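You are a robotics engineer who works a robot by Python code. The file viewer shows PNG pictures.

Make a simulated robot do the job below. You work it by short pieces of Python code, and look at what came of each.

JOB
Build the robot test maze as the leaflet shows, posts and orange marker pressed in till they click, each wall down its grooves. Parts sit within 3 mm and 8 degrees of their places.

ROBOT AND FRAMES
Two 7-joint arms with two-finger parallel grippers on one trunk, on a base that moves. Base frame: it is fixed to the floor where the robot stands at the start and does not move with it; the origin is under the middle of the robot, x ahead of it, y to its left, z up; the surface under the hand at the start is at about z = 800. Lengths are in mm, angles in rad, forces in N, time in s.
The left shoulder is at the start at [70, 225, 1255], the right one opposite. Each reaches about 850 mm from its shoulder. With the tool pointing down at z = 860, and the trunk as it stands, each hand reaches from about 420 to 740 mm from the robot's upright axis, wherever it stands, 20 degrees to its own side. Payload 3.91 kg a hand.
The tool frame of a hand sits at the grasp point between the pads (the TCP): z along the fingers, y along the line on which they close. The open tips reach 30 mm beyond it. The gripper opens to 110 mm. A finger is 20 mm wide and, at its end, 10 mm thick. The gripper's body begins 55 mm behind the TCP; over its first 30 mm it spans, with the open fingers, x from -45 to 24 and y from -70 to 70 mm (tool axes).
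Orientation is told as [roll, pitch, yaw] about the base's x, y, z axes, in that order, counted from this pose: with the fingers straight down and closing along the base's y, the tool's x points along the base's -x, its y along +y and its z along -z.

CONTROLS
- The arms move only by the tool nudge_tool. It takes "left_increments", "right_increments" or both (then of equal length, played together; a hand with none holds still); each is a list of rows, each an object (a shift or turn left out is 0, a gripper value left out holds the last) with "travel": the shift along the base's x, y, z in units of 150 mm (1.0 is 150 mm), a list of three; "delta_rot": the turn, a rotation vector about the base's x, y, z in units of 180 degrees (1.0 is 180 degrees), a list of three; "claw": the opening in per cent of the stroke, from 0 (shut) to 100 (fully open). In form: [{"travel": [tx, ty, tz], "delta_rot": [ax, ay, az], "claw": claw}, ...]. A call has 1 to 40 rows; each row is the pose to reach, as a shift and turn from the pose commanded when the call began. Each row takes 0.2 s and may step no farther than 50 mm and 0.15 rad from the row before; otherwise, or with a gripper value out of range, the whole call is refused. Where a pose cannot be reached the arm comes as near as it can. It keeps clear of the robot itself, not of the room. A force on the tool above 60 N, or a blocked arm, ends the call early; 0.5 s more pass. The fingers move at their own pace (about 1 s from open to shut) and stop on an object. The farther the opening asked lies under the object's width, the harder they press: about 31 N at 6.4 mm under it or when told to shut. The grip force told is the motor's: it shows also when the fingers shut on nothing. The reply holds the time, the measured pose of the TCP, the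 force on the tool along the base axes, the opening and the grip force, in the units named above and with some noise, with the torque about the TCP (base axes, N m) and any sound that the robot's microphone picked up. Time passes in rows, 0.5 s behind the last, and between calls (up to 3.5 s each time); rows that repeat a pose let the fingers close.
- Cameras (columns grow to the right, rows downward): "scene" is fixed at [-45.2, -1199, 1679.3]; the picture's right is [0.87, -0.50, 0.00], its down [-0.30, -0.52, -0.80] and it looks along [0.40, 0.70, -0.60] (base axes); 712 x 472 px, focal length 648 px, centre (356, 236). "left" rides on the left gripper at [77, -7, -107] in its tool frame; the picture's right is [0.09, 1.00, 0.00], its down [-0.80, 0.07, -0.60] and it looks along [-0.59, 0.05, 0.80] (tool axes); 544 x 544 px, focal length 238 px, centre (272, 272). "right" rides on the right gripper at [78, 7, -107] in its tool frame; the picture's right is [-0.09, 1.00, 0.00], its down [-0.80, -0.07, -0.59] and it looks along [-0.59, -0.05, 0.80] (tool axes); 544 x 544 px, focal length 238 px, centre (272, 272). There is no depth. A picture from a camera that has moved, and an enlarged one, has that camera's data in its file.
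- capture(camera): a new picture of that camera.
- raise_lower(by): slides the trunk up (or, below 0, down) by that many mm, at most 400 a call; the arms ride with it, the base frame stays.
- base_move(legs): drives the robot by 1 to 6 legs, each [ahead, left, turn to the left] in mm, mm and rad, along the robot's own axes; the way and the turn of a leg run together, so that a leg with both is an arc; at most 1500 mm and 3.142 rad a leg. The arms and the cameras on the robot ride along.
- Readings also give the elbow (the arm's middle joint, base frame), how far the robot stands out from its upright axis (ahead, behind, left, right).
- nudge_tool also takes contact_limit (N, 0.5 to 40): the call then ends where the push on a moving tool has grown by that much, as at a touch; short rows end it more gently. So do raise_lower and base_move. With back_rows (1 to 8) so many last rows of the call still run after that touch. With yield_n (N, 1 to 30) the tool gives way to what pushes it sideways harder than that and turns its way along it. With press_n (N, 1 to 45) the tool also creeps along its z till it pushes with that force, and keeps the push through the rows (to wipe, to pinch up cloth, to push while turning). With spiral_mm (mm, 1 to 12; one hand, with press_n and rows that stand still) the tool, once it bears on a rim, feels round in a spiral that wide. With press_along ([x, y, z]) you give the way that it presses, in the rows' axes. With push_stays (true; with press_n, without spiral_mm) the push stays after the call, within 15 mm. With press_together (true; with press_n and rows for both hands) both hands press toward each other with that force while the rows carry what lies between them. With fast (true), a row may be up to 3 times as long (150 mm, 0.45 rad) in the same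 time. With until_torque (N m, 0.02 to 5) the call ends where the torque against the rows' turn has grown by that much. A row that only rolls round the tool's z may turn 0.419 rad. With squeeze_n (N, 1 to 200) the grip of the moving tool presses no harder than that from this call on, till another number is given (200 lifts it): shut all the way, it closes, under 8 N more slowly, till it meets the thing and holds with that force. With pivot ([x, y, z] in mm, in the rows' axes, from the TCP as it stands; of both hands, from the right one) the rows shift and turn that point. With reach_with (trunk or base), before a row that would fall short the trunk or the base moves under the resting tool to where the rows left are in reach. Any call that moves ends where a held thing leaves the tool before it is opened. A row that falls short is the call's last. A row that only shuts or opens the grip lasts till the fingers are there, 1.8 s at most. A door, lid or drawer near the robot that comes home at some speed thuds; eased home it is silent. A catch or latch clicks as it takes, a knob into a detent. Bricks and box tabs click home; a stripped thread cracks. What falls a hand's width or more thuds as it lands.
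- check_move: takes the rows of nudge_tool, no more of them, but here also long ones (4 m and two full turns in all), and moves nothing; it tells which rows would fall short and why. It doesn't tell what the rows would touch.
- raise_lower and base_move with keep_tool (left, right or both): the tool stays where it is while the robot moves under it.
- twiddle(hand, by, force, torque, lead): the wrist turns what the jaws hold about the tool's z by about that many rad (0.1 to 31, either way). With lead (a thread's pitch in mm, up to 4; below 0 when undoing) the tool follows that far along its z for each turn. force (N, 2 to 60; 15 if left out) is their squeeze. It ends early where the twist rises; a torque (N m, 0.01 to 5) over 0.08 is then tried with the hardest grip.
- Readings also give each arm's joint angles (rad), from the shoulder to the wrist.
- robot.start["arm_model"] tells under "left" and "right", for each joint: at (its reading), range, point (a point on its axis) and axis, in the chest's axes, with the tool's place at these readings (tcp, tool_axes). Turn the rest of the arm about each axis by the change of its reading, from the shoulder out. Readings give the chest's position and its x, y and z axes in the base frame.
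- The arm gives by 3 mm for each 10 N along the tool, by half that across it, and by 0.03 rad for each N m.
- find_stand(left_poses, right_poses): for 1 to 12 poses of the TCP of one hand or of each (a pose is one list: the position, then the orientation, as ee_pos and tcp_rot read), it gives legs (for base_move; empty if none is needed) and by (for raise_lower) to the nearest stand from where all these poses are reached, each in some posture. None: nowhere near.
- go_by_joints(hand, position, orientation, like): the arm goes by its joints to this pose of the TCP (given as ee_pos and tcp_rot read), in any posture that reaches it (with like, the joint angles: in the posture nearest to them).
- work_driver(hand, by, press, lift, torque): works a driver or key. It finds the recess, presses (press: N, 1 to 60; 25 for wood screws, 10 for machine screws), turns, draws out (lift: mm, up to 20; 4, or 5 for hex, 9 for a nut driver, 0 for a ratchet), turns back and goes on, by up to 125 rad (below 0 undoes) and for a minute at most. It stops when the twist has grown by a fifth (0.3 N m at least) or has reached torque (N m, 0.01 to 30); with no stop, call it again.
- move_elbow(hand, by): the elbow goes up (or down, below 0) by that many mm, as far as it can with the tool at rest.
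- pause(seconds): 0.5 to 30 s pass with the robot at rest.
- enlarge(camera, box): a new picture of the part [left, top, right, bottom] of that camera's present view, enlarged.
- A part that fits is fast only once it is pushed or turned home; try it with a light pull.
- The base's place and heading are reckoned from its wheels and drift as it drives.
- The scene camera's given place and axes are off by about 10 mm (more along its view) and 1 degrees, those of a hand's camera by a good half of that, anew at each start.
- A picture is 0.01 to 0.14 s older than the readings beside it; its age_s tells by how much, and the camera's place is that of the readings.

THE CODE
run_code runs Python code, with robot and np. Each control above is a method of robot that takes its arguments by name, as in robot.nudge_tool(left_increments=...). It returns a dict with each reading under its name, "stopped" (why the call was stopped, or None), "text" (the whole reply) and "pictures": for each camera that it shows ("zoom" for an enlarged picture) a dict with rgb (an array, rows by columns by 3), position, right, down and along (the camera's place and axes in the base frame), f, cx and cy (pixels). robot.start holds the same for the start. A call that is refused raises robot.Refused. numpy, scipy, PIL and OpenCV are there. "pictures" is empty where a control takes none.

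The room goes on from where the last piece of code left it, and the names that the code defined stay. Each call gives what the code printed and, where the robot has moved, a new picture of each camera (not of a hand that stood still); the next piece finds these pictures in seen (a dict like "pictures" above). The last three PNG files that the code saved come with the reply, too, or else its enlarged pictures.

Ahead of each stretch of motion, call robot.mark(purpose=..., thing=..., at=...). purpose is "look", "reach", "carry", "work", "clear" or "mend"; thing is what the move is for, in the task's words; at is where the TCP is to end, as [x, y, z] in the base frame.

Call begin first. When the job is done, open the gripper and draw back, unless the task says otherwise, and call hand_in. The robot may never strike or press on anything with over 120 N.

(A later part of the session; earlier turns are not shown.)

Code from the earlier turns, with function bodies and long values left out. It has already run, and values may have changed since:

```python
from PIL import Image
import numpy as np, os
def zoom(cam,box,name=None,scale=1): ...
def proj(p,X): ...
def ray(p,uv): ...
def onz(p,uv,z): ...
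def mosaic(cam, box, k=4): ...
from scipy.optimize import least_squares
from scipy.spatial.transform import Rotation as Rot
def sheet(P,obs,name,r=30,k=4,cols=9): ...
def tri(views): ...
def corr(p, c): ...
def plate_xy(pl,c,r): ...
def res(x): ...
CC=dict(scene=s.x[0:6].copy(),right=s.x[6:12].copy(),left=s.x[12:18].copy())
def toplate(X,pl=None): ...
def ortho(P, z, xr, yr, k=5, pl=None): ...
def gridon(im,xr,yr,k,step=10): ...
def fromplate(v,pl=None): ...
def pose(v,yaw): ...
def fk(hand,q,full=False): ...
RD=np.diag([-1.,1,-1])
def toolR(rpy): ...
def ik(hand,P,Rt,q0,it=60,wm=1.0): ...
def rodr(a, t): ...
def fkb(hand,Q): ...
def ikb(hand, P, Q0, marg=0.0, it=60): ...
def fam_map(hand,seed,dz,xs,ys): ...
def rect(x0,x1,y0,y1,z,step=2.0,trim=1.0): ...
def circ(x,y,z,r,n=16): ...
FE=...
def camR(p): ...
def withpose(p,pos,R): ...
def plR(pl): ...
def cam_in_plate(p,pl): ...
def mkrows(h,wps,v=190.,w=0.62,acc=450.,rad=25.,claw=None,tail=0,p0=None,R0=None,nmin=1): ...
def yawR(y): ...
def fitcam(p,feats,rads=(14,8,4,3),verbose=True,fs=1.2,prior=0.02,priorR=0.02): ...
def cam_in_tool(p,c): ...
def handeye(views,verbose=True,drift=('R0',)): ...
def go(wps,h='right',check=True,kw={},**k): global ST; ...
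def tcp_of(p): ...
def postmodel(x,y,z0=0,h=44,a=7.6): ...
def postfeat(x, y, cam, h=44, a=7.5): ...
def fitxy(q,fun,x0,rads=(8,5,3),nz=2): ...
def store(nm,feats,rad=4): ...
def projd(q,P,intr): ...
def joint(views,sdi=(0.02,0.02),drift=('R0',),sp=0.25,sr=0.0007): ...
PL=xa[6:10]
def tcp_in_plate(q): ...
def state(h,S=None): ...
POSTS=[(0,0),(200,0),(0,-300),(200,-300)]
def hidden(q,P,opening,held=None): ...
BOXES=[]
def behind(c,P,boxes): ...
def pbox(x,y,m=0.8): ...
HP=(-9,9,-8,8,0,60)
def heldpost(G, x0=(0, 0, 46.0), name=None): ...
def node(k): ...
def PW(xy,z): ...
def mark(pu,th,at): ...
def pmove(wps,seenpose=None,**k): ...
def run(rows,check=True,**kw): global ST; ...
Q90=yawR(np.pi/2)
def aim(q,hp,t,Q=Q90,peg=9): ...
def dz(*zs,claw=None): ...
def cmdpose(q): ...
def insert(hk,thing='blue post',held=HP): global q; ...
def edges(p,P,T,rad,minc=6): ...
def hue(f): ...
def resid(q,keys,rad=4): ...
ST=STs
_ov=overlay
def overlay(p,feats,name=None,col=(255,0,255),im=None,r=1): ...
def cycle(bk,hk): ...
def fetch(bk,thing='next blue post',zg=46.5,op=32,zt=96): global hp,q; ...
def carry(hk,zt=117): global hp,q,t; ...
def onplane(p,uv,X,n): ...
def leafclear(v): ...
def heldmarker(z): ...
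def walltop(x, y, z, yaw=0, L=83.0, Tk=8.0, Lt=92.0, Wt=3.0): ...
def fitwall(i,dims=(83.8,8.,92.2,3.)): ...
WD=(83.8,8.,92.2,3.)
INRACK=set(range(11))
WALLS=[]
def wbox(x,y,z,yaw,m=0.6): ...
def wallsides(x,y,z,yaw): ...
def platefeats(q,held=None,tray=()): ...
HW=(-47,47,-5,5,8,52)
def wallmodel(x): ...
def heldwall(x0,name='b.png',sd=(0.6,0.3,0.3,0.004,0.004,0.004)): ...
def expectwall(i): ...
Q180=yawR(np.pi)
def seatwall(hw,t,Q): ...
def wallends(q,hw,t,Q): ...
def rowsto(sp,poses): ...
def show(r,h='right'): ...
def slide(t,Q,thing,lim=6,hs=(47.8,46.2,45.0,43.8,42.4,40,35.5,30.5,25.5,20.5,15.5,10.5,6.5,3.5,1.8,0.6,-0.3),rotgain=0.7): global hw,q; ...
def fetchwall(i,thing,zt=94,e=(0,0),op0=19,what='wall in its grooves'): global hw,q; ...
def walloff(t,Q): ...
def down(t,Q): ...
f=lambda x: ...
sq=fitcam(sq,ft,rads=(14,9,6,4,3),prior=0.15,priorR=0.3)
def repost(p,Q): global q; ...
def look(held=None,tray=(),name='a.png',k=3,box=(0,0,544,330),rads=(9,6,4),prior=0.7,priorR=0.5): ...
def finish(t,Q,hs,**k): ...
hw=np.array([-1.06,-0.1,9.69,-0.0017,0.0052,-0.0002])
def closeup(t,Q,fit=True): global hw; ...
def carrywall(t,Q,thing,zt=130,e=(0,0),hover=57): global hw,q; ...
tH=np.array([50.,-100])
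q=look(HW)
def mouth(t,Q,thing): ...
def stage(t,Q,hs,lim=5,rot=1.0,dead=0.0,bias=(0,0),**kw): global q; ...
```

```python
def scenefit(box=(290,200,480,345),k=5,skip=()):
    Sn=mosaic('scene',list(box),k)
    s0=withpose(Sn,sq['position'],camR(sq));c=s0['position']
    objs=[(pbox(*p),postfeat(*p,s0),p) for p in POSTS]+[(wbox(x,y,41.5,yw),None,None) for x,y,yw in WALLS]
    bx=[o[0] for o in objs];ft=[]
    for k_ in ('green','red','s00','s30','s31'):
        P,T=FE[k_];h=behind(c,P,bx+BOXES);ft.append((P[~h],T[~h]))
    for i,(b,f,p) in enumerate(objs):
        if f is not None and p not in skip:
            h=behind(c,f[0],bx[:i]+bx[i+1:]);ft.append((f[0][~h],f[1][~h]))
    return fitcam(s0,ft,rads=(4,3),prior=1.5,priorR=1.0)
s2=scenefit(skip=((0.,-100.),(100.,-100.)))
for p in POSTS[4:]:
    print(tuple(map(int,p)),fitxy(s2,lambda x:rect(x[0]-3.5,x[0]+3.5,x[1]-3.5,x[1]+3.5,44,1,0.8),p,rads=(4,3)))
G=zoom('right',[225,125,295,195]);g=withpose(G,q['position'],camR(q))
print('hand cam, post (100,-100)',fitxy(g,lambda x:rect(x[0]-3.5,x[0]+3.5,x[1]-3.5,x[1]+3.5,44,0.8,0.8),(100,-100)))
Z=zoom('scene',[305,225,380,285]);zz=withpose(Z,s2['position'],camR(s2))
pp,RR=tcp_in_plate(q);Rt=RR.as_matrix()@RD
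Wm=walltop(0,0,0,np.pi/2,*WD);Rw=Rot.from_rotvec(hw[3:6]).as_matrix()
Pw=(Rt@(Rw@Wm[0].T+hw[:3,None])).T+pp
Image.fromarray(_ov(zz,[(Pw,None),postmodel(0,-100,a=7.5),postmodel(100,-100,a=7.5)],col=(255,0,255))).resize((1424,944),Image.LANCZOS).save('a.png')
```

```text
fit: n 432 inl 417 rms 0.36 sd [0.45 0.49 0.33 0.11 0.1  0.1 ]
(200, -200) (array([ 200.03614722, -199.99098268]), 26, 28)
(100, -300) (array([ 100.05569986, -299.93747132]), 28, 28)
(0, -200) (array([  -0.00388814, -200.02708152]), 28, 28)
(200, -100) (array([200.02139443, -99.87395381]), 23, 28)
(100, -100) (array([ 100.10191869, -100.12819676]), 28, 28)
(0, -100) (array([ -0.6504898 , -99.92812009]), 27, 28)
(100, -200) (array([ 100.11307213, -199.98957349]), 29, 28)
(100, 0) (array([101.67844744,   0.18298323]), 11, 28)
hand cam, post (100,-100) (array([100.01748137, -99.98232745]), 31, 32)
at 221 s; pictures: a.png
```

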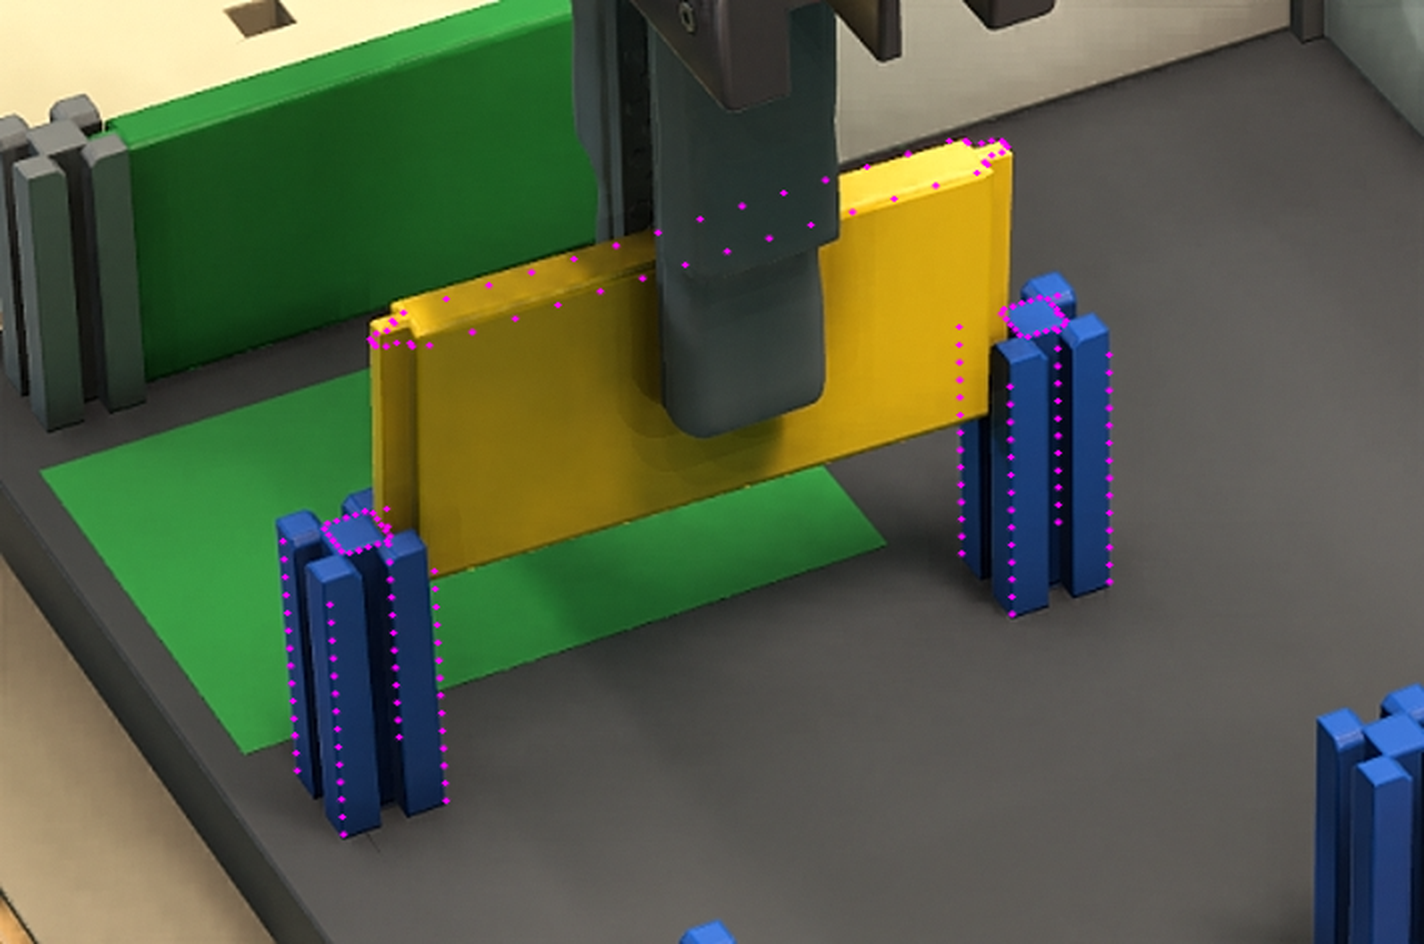

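```python
run([{'travel':[0,0,0],'claw':12/1.1}],check=False,squeeze_n=200)
POSTS.remove((0.,-100.));q=look();POSTS.append((0.,-100.))
Z=zoom('scene',[305,225,380,285]);zz=withpose(Z,s2['position'],camR(s2))
Image.fromarray(_ov(zz,[walltop(50,-100,41,np.pi/2,*WD),postmodel(0,-100,a=7.5),postmodel(100,-100,a=7.5)],col=(255,0,255))).resize((1068,708),Image.LANCZOS).save('a.png')
```

```text
t 221.5 | pos [449.0, -249.5, 898.3] rot [-0.007, 0.007, 3.104] | F [0.7, 0.2, 0.5] M [0.01, 0.02, 0.01] | open 12.0 0.0
   q [1.698, 0.737, -2.054, 2.178, -1.178, -0.15, -0.145] chest z 1249.4 []
  fit: n 346 inl 318 rms 0.35 sd [0.09 0.11 0.05 0.17 0.11 0.06]
  seen [  51.88 -100.25   84.39] [-0.008   0.0029 -3.1395]  less reading [0.65 1.24 0.79] [0.0002 0.0008 0.0007]
at 222 s; pictures: scene, right, a.png
```

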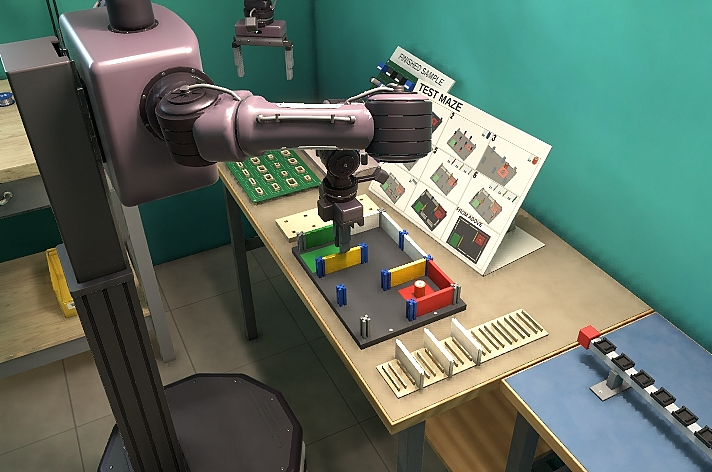

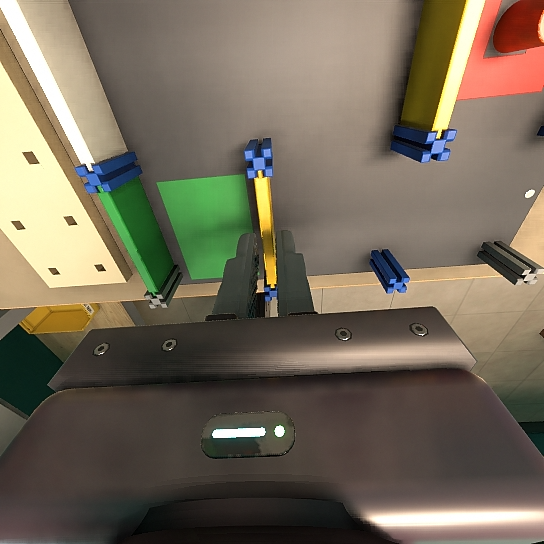

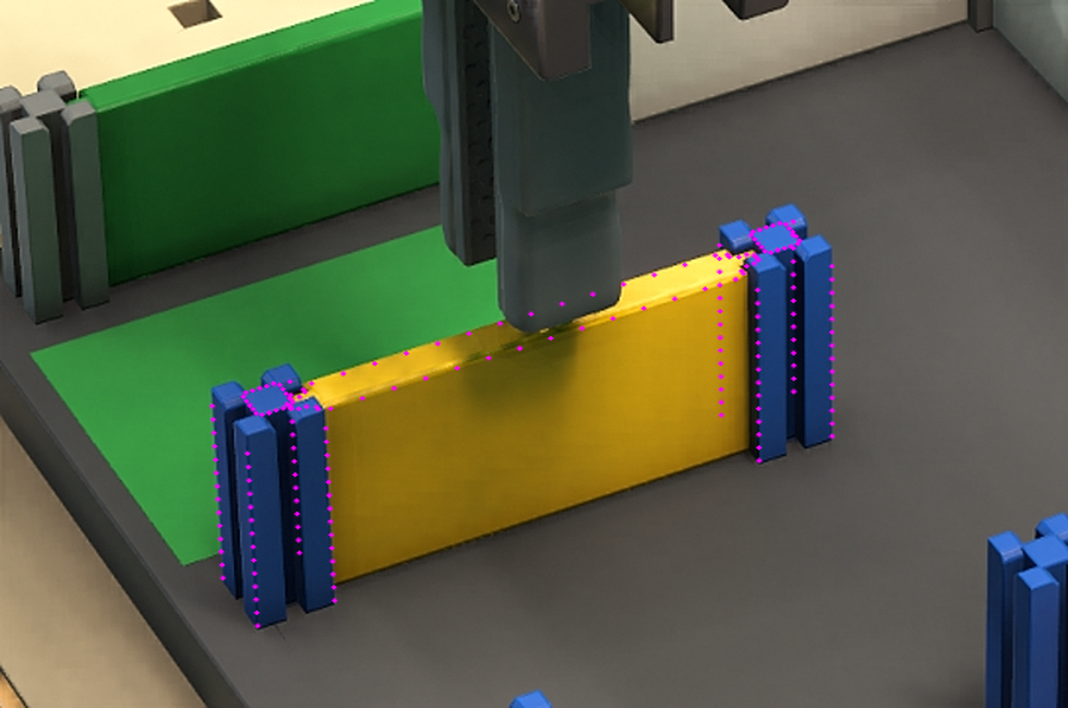

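```python
WALLS.append((50.,-100.,np.pi/2))
sp=cmdpose(q);p=(0.,-100.)
mark('mend','blue post that popped loose',fromplate((0,-100,47)))
run(pmove([((10,-100,82),Q180),(0,-100,70),(0,-100,47)],sp,v=110,claw=30,rad=[12,8]))
POSTS.remove(p);q=look();POSTS.append(p)
```

```text
t 222.9 | pos [396.8, -248.2, 859.1] rot [0.002, 0.001, 3.107] | F [0.3, 0.0, 0.7] M [0.01, 0.02, 0.0] | open 29.9 0.0
   q [1.581, 0.717, -2.112, 2.248, -1.134, -0.323, -0.077] chest z 1249.4 []
  fit: n 199 inl 196 rms 0.32 sd [0.08 0.14 0.05 0.26 0.13 0.1 ]
  seen [   0.47 -100.41   46.59] [ 0.001  -0.0018 -3.1389]  less reading [1.   0.91 0.59] [0.0013 0.0021 0.0004]
at 223 s; pictures: scene, right, 998_zoom.png, 999_zoom.png, 1000_zoom.png
```

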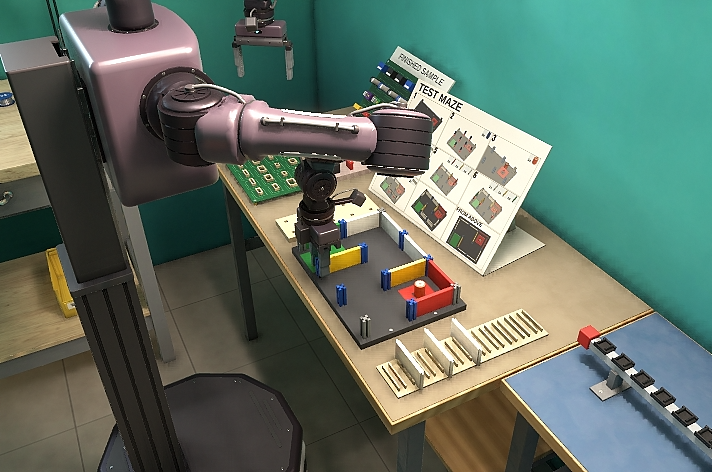

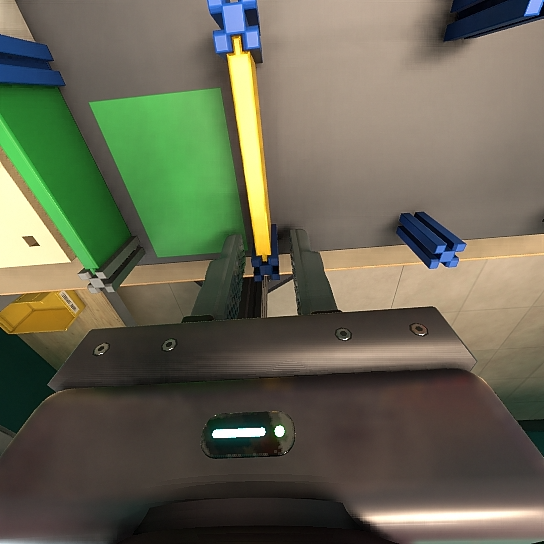

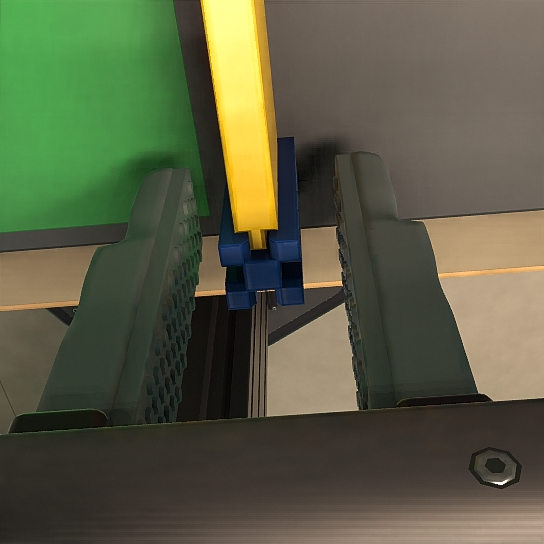

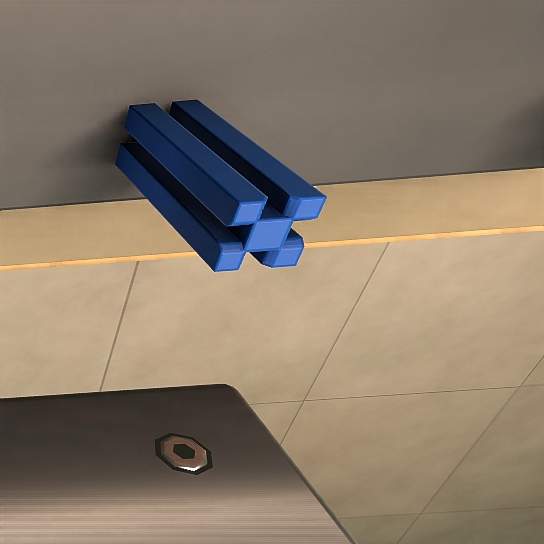

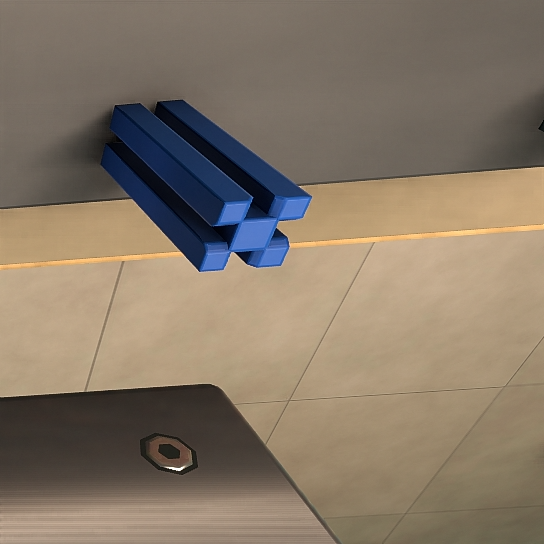

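```python
d=plR(PL)@np.array([0,0.3,0])/150
rows=[{'travel':list(map(float,d))},{'travel':list(map(float,d)),'claw':0}]+[{'travel':[float(d[0]),float(d[1]),z/150]} for z in (-1.2,-2.4,-3.2)]
run(rows,check=False)
SHOW={'a.png'};POSTS.remove(p);q=look(HP);POSTS.append(p)
```

```text
t 224.8 | pos [396.3, -247.8, 858.8] rot [0.001, -0.005, 3.107] | F [-0.1, -0.4, 9.3] M [0.11, 0.06, 0.0] | open 14.4 30.5
   q [1.599, 0.705, -2.142, 2.241, -1.107, -0.314, -0.08] chest z 1252.5 ['heard: snap']
  fit: n 195 inl 191 rms 0.28 sd [0.08 0.14 0.05 0.26 0.13 0.09]
  seen [  -0.03 -100.03   46.26] [-0.0015 -0.005  -3.1382]  less reading [1.14 0.55 0.64] [0.0007 0.0014 0.0002]
at 225 s; pictures: scene, right, a.png
```

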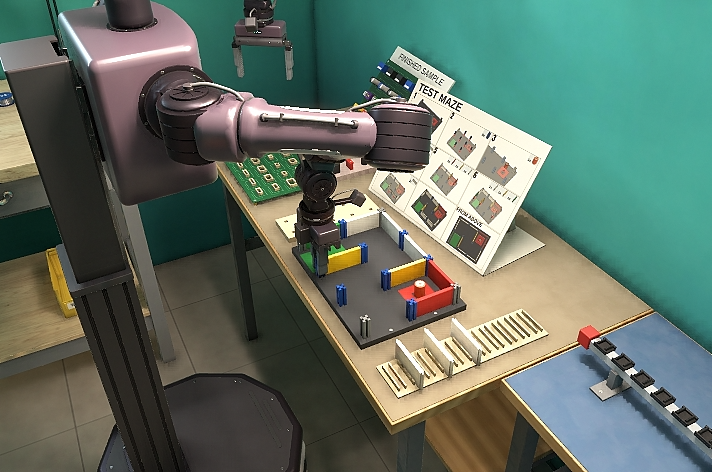

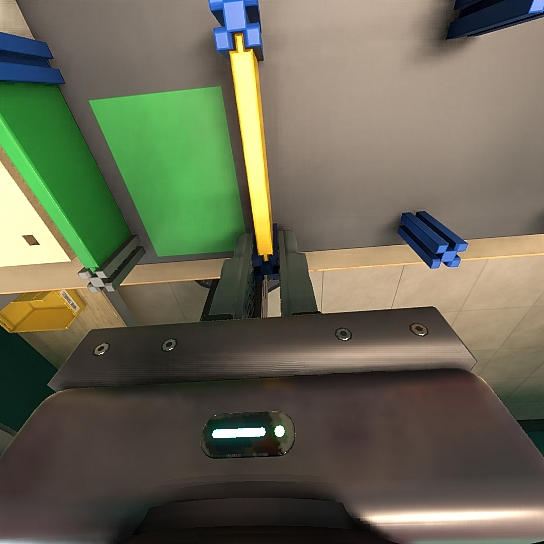

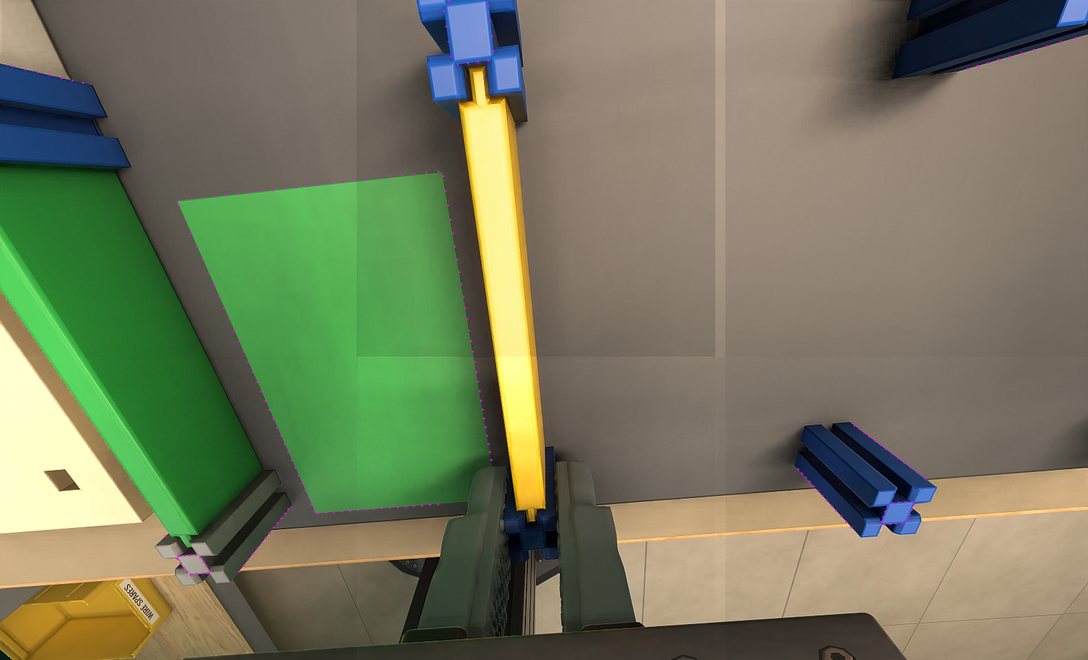

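```python
SHOW={'a.png','b.png'}
tI=np.array([50.,-300])
fetchwall(5,'white wall',op0=30,what='pressed-in post',e=(0,0.6));carrywall(tI,Q180,'white wall',e=(-0.6,-0.9))
```

```text
t 226.5 | pos [396.5, -248.1, 859.0] rot [0.001, -0.007, 3.107] | F [0.2, -0.3, -0.6] M [-0.02, 0.02, -0.01] | open 30.5 0.0
   q [1.599, 0.705, -2.142, 2.243, -1.108, -0.311, -0.08] chest z 1252.1 []
t 232.0 | pos [535.2, -561.0, 855.4] rot [0.006, 0.003, 1.531] | F [0.0, 0.1, -0.1] M [0.02, 0.0, -0.01] | open 6.9 30.6
   q [1.674, 1.243, -2.154, 1.532, -1.089, 0.047, 0.332] chest z 1252.2 []
  fit: n 78 inl 65 rms 0.86 sd [0.35 0.39 0.72 0.83 1.19 0.67]
  seen [ 150.33 -409.53   43.69] [0.0001 0.0002 1.5687]  less reading [ 0.8  -1.33  1.96] [ 0.0021 -0.0043 -0.0015]
  in the rack [ 0.43  0.27 11.34] [ 0.0001 -0.0002 -0.0021]
  held wall [-0.86 -0.2  11.06] [-0.0002  0.0005 -0.0006] inl 76 of 90
t 236.1 | pos [439.4, -449.6, 919.4] rot [0.007, 0.004, 3.099] | F [0.1, -0.2, -0.1] M [-0.01, 0.0, -0.08] | open 6.9 30.6
   q [1.747, 1.463, -2.03, 2.164, -1.321, -0.15, -0.846] chest z 1256.0 []
  fit: n 415 inl 394 rms 0.41 sd [0.08 0.11 0.06 0.16 0.09 0.06]
  seen [  50.22 -299.52  106.58] [0.0057 0.0031 3.1357]  less reading [2.   0.48 0.41] [-0.0004  0.0011 -0.0012]
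  held wall [-0.87 -0.11 10.92] [-0.0025 -0.0009 -0.0018] inl 79 of 87
  near foot: along -0.53 across -0.02 height 55.77
  far  foot: along -0.53 across -0.39 height 55.56
at 236 s; pictures: scene, right, a.png, b.png
```

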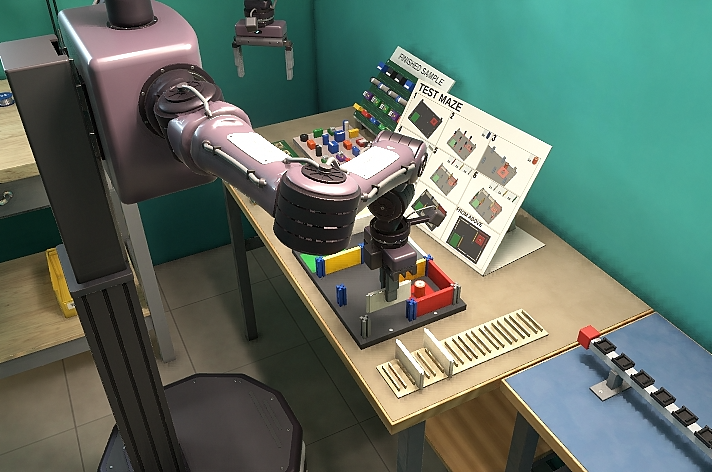

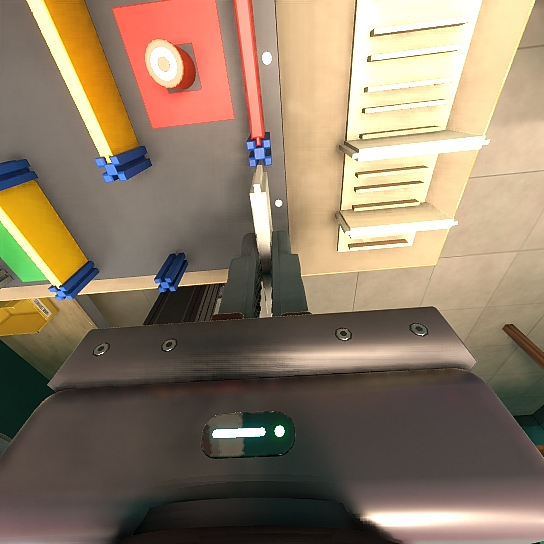

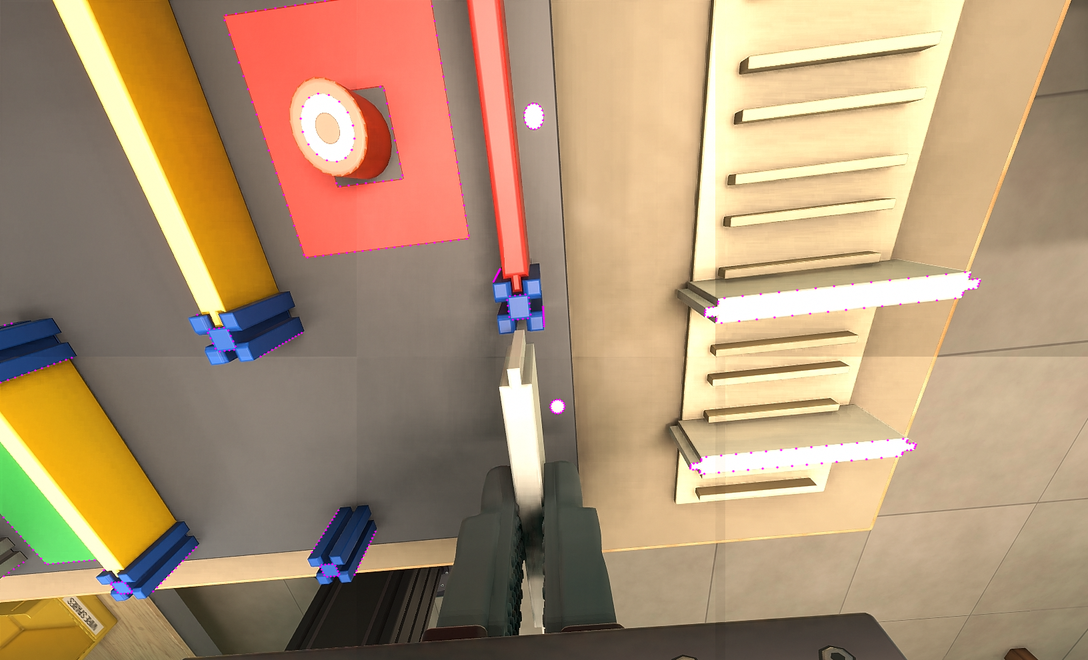

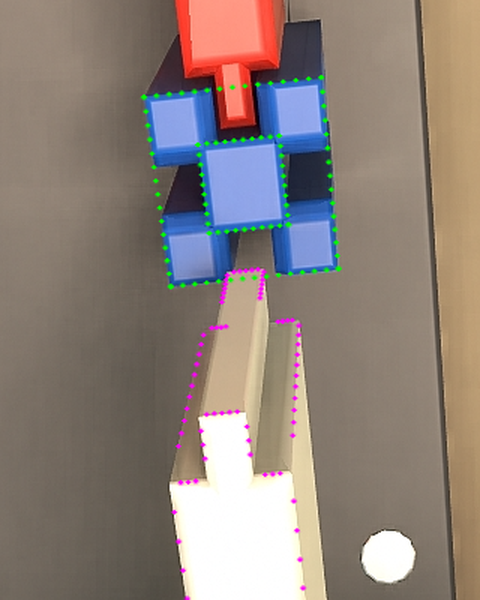

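```python
SHOW={'b.png'}
q=look(HW);wallends(q,hw,tI,Q180)
mark('work','slide the white wall down its grooves',fromplate(seatwall(hw,tI,Q180)[0]))
stage(tI,Q180,(53.5,51,48.5,46.7),rot=0,bias=(-0.15,0.15));closeup(tI,Q180,False)
```

```text
fit: n 415 inl 396 rms 0.42 sd [0.08 0.11 0.06 0.17 0.09 0.06]
  seen [  50.23 -299.52  106.58] [0.0058 0.003  3.1357]  less reading [2.01 0.48 0.41] [-0.0004  0.0012 -0.0012]
  near foot: along -0.52 across -0.02 height 55.76
  far  foot: along -0.52 across -0.39 height 55.57
  correction [ 0.37 -0.05] [0. 0. 0.]
t 237.2 | pos [440.4, -449.8, 910.5] rot [0.007, 0.004, 3.097] | F [-0.6, 0.3, 0.2] M [0.02, 0.02, 0.03] | open 6.9 30.9
   q [1.728, 1.452, -2.039, 2.149, -1.295, -0.164, -0.855] chest z 1256.0 []
  fit: n 391 inl 371 rms 0.44 sd [0.08 0.1  0.06 0.17 0.09 0.06]
  seen [  51.14 -300.22   98.58] [0.0058 0.0038 3.1346]  less reading [1.35 0.92 0.54] [ 0.0009 -0.0006  0.0009]
  near foot: along 0.43 across 0.73 height 47.80
  far  foot: along 0.43 across 0.26 height 47.53
at 237 s; pictures: scene, right, b.png
```

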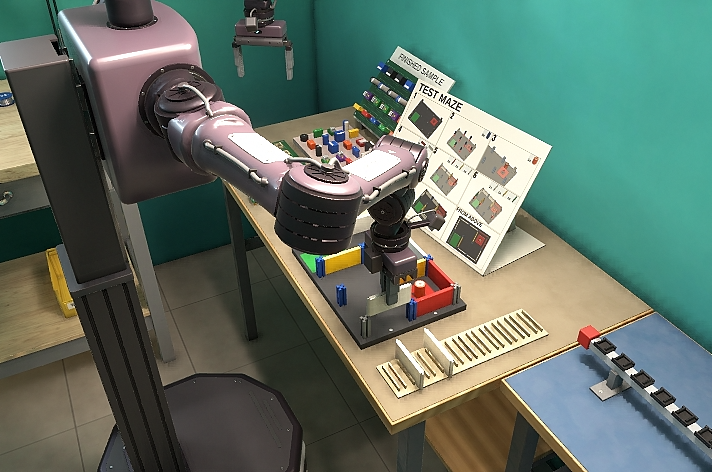

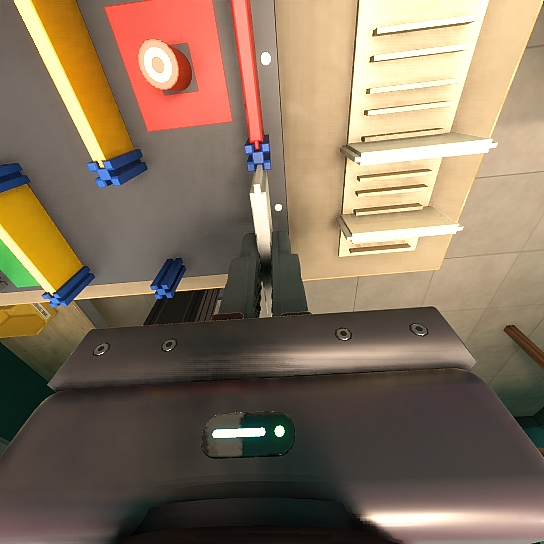

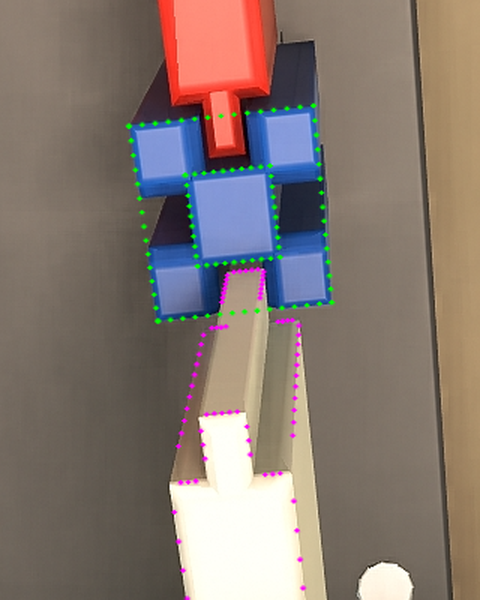

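```python
stage(tI,Q180,(47,45.8,44.6,43.8),rot=0,bias=(-0.15,0.15),lim=3);closeup(tI,Q180,False)
```

```text
correction [-0.58  0.64] [0. 0. 0.]
t 238.4 | pos [441.0, -448.3, 906.2] rot [0.007, 0.005, 3.097] | F [-1.1, -0.4, 0.2] M [-0.01, -0.01, -0.03] | open 6.9 31.4
   q [1.717, 1.449, -2.042, 2.147, -1.281, -0.171, -0.855] chest z 1256.0 []
  fit: n 387 inl 362 rms 0.45 sd [0.08 0.11 0.05 0.18 0.1  0.06]
  seen [  50.45 -299.25   94.75] [0.0053 0.0041 3.1344]  less reading [1.42 0.44 1.25] [0.0015 0.0009 0.0006]
  near foot: along -0.25 across -0.26 height 43.98
  far  foot: along -0.25 across -0.75 height 43.68
at 238 s; pictures: scene, right, b.png
```

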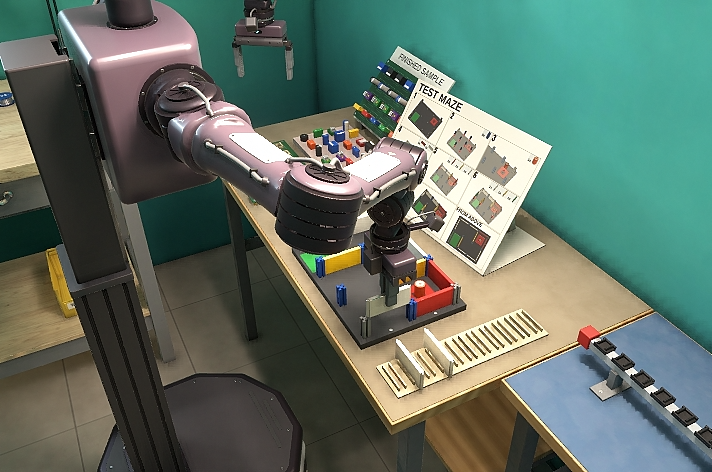

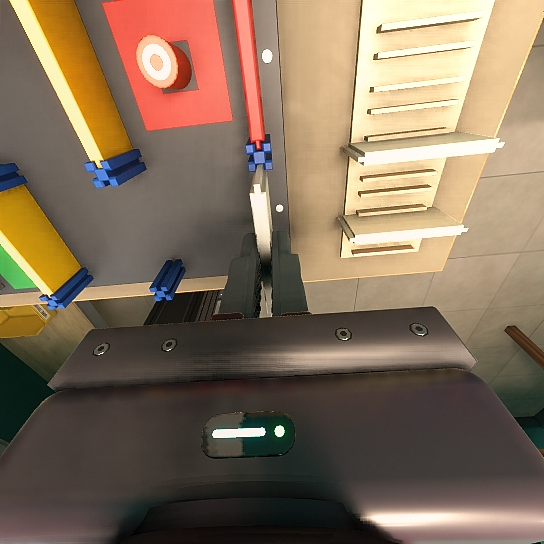

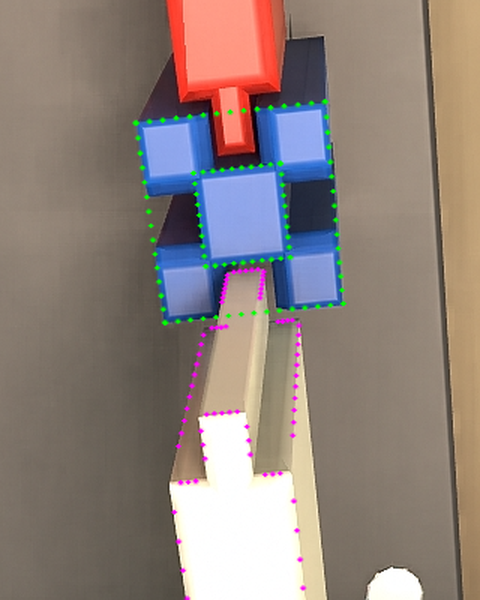

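```python
stage(tI,Q180,(42.8,41.3,39.5,37.5,36),rot=0,dead=9,bias=(0,-0.12),lim=3);closeup(tI,Q180,False)
```

```text
correction [ 0.   -0.12] [0. 0. 0.]
t 239.7 | pos [440.0, -448.4, 898.8] rot [0.007, 0.005, 3.097] | F [0.6, -0.4, 1.1] M [-0.04, -0.01, 0.01] | open 6.9 31.3
   q [1.698, 1.44, -2.051, 2.133, -1.257, -0.183, -0.864] chest z 1256.0 []
  fit: n 374 inl 356 rms 0.50 sd [0.08 0.11 0.05 0.18 0.1  0.06]
  seen [  50.48 -299.62   86.86] [0.0066 0.0038 3.1353]  less reading [ 0.76  0.45 -0.43] [ 0.0008  0.0013 -0.0004]
  near foot: along -0.23 across 0.14 height 36.07
  far  foot: along -0.23 across -0.27 height 35.80
at 240 s; pictures: scene, right, b.png
```

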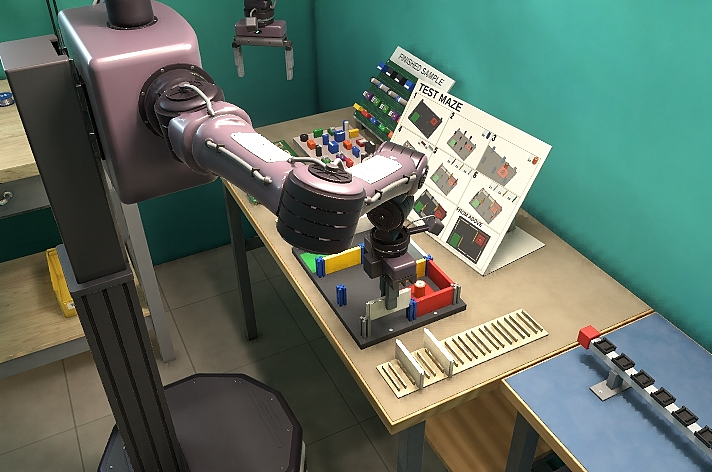

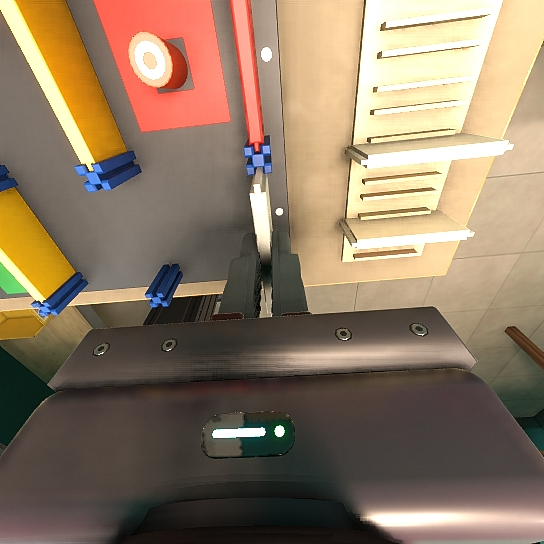

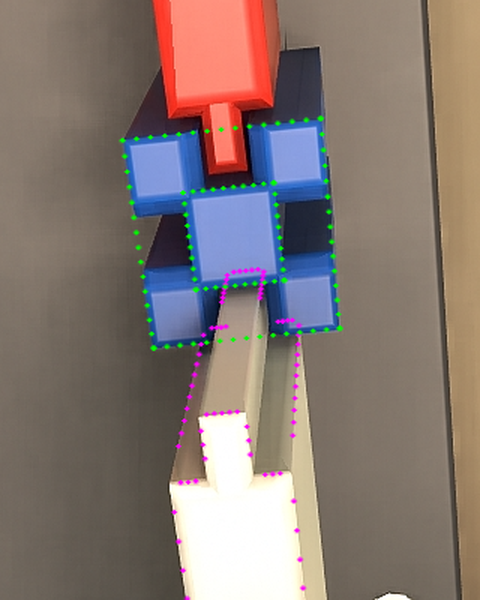

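```python
def letrun(t,Q):
    global q
    run([{'travel':[0,0,0],'claw':12/1.1}],check=False)
    yw=0. if Q is Q90 else np.pi/2
    WALLS.append((t[0],t[1],yw))
    q=look(name=None)
    G=zoom('right',[205,130,335,320]);g=withpose(G,q['position'],camR(q))
    Image.fromarray(_ov(g,[walltop(t[0],t[1],41,yw,*WD)])).resize((816,816),Image.LANCZOS).save('a.png')
letrun(tI,Q180)
```

```text
t 240.7 | pos [440.9, -447.4, 899.9] rot [0.007, 0.003, 3.097] | F [0.5, 0.3, 0.5] M [-0.03, 0.02, -0.02] | open 11.9 0.0
   q [1.696, 1.438, -2.053, 2.131, -1.255, -0.183, -0.864] chest z 1256.0 []
  fit: n 396 inl 375 rms 0.46 sd [0.08 0.1  0.05 0.17 0.1  0.06]
  seen [  50.62 -299.25   85.98] [0.0062 0.0027 3.1356]  less reading [2.21 1.28 1.4 ] [-0.0003 -0.0001  0.0014]
at 241 s; pictures: scene, right, a.png
```

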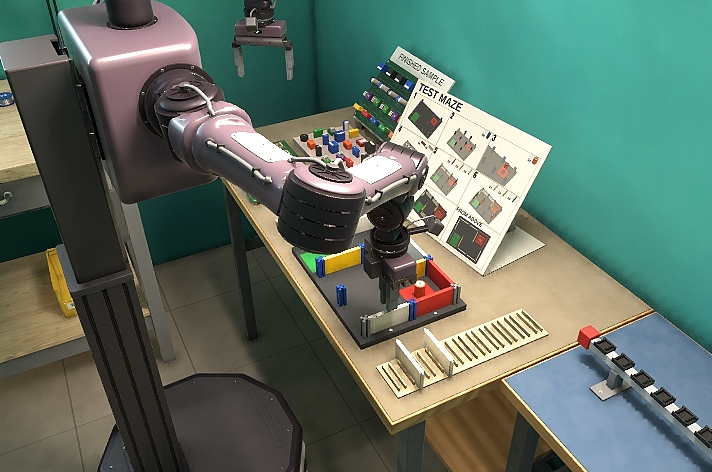

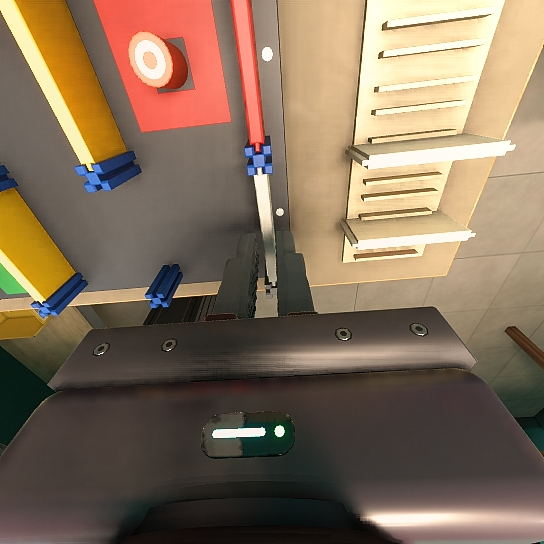

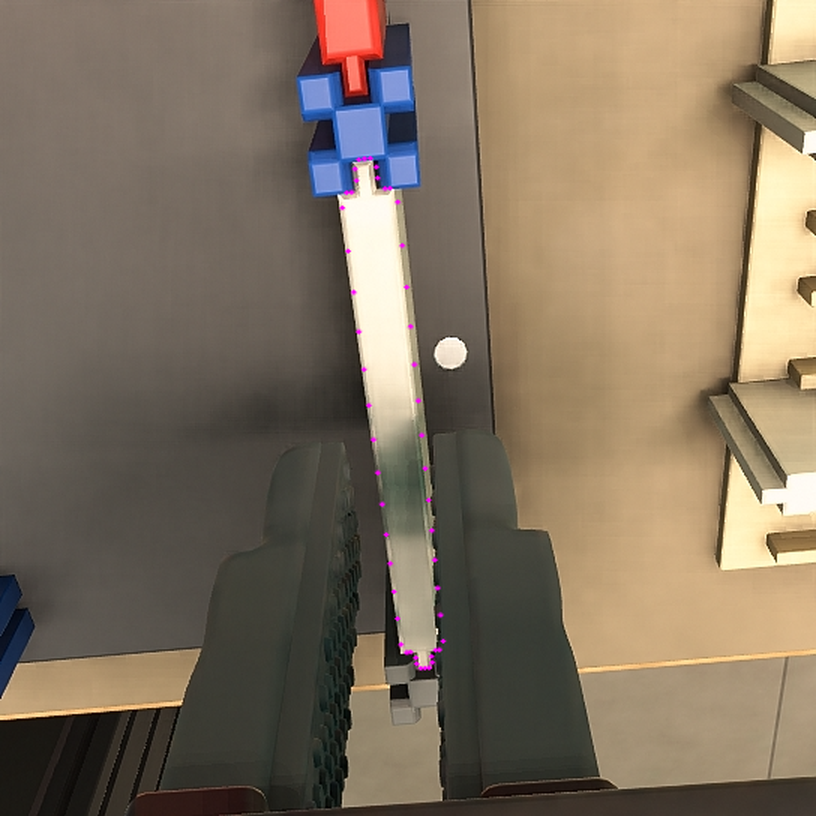

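```python
def fetchwall2(i,thing,zt=90,e=(0,0)):
    global q,hw
    sp=cmdpose(q);b=np.array([30.*i+0.05,-410])
    mark('reach',thing,PW(b,42.4));b=b+e
    rows=pmove([((b[0],b[1],zt),Q90),(b[0],b[1],42.6)],sp,rad=[16],claw=19)
    rows+=[dict(rows[-1]),dict(rows[-1],claw=0)]
    run(rows);INRACK.discard(i)
    assert ST['stopped'] is None and 6<ST['right_opening']<8.6 and 'heard' not in ST['text']
    q=look(HW,name='c.png');hw,m=heldwall(expectwall(i),name=None)
SHOW={'a.png','b.png'}
tJ=np.array([0.,-150])
fetchwall2(3,'white wall',e=(0.3,0.5));carrywall(tJ,Q90,'white wall',e=(0,-0.8),zt=124,hover=55)
```

```text
t 245.0 | pos [475.4, -560.2, 855.4] rot [0.002, 0.006, 1.537] | F [-0.1, 0.4, 0.5] M [0.0, 0.0, 0.01] | open 6.7 30.9
   q [1.562, 1.445, -2.026, 1.726, -1.112, -0.077, 0.3] chest z 1258.1 []
  fit: n 37 inl 33 rms 0.75 sd [0.77 0.83 1.02 1.55 1.4  1.22]
  seen [  91.35 -410.75   44.77] [0.0035 0.0018 1.5721]  less reading [0.71 0.91 1.99] [ 0.0026  0.0005 -0.0023]
  in the rack [-0.81  1.25 12.42] [ 0.0035 -0.0018  0.0013]
  held wall [-0.7  -0.33 12.38] [-0.0088 -0.0012  0.0017] inl 75 of 91
t 247.8 | pos [394.1, -297.5, 920.4] rot [-0.004, 0.0, 1.534] | F [0.2, 0.1, 0.4] M [0.01, -0.01, 0.02] | open 6.7 30.8
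   q [1.635, 1.007, -1.974, 2.403, -1.304, -0.239, 1.395] chest z 1257.2 []
  fit: n 235 inl 213 rms 0.41 sd [0.18 0.16 0.17 0.19 0.25 0.17]
  seen [  -2.73 -149.88  106.18] [-0.0044 -0.0015  1.5723]  less reading [-0.76  0.72  1.16] [-0.0005  0.0001  0.0002]
  held wall [-0.7  -0.25 12.25] [-0.0044 -0.0017  0.0005] inl 93 of 95
  near foot: along -0.96 across 2.38 height 53.79
  far  foot: along -0.96 across 2.47 height 54.08
at 248 s; pictures: scene, right, a.png, b.png
```

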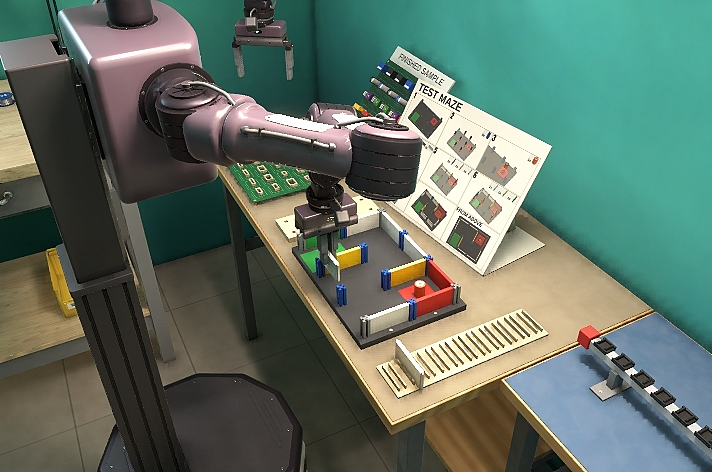

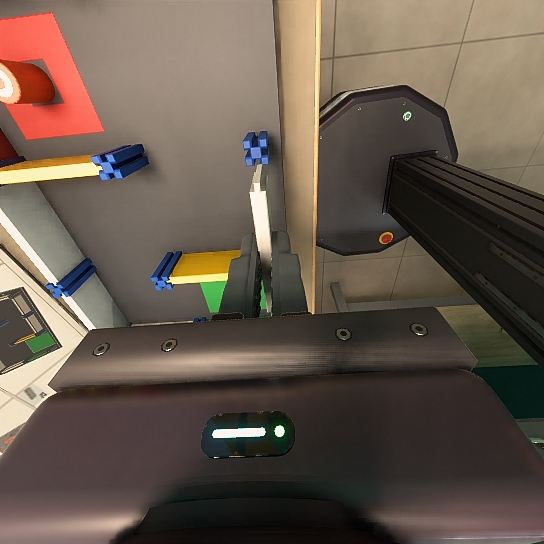

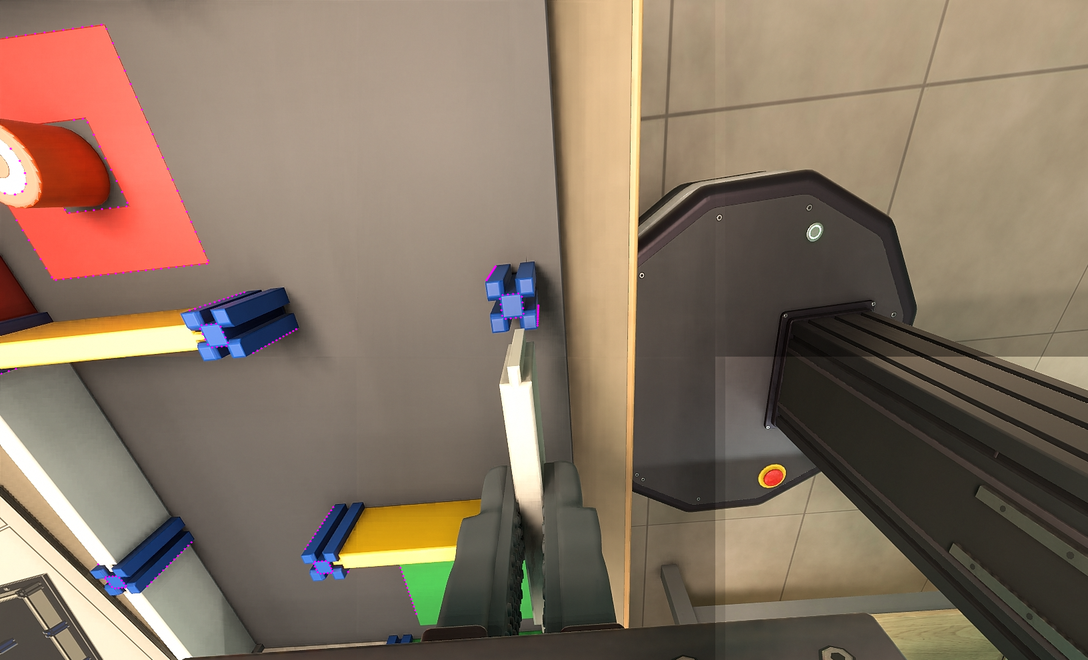

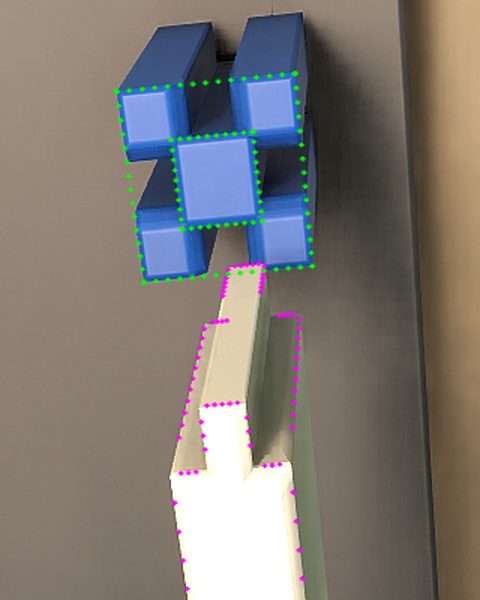

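```python
def heldwall2(x0,box):
    global hw
    G=mosaic('right',[215,105,315,335],5);m=cam_in_tool(G,CC['right'])
    Z=zoom('scene',box);zz=withpose(Z,s2['position'],camR(s2))
    pp,RR=tcp_in_plate(q);Rt=RR.as_matrix()@RD
    P0,T0=walltop(0,0,0,np.pi/2,*WD);k=np.abs(P0[:,0])>16;P0,T0=P0[k],T0[k]
    def top(x):
        Rw=Rot.from_rotvec(x[3:6]).as_matrix();return (Rt@(Rw@P0.T+x[:3,None])).T+pp,(Rt@Rw@T0.T).T
    x=np.array(x0,float);sd=np.array([1.,0.3,1.5,0.003,0.004,0.003])
    rob=lambda r:np.sign(r)*1.2*np.sqrt(np.log1p((r/1.2)**2))
    for rad in (7,5,4):
        P,T=wallmodel(x);e,n,ok=edges(m,P,T,rad,minc=4);ok&=~hidden(m,P,ST['right_opening']+2)
        e2,n2,ok2=edges(zz,*top(x),rad)
        s=least_squares(lambda x_:np.r_[rob(((proj(m,wallmodel(x_)[0])-e)*n).sum(1)[ok]),0.6*rob(((proj(zz,top(x_)[0])-e2)*n2).sum(1)[ok2]),(x_-x0)/sd],x,x_scale=[1,1,1,.02,.02,.02]);x=s.x
    print('  held wall',x[:3].round(2),x[3:].round(4),ok.sum(),ok2.sum())
    Image.fromarray(_ov(zz,[top(x)])).resize((1068,708),Image.LANCZOS).save('a.png')
    return x
q=look(HW,name=None)
hw_b=heldwall2(hw,[295,225,375,290]);wallends(q,hw_b,tJ,Q90);wallends(q,hw,tJ,Q90)
```

```text
fit: n 235 inl 212 rms 0.42 sd [0.18 0.16 0.17 0.19 0.25 0.17]
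  seen [  -2.72 -149.88  106.18] [-0.0044 -0.0015  1.5723]  less reading [-0.75  0.72  1.16] [-0.0005  0.0001  0.0002]
  held wall [-0.35 -0.12 10.88] [-0.0036 -0.004  -0.0003] 93 20
  near foot: along -0.70 across 2.44 height 55.05
  far  foot: along -0.70 across 2.61 height 55.55
  near foot: along -0.97 across 2.37 height 53.79
  far  foot: along -0.96 across 2.47 height 54.08
at 248 s; pictures: a.png
```

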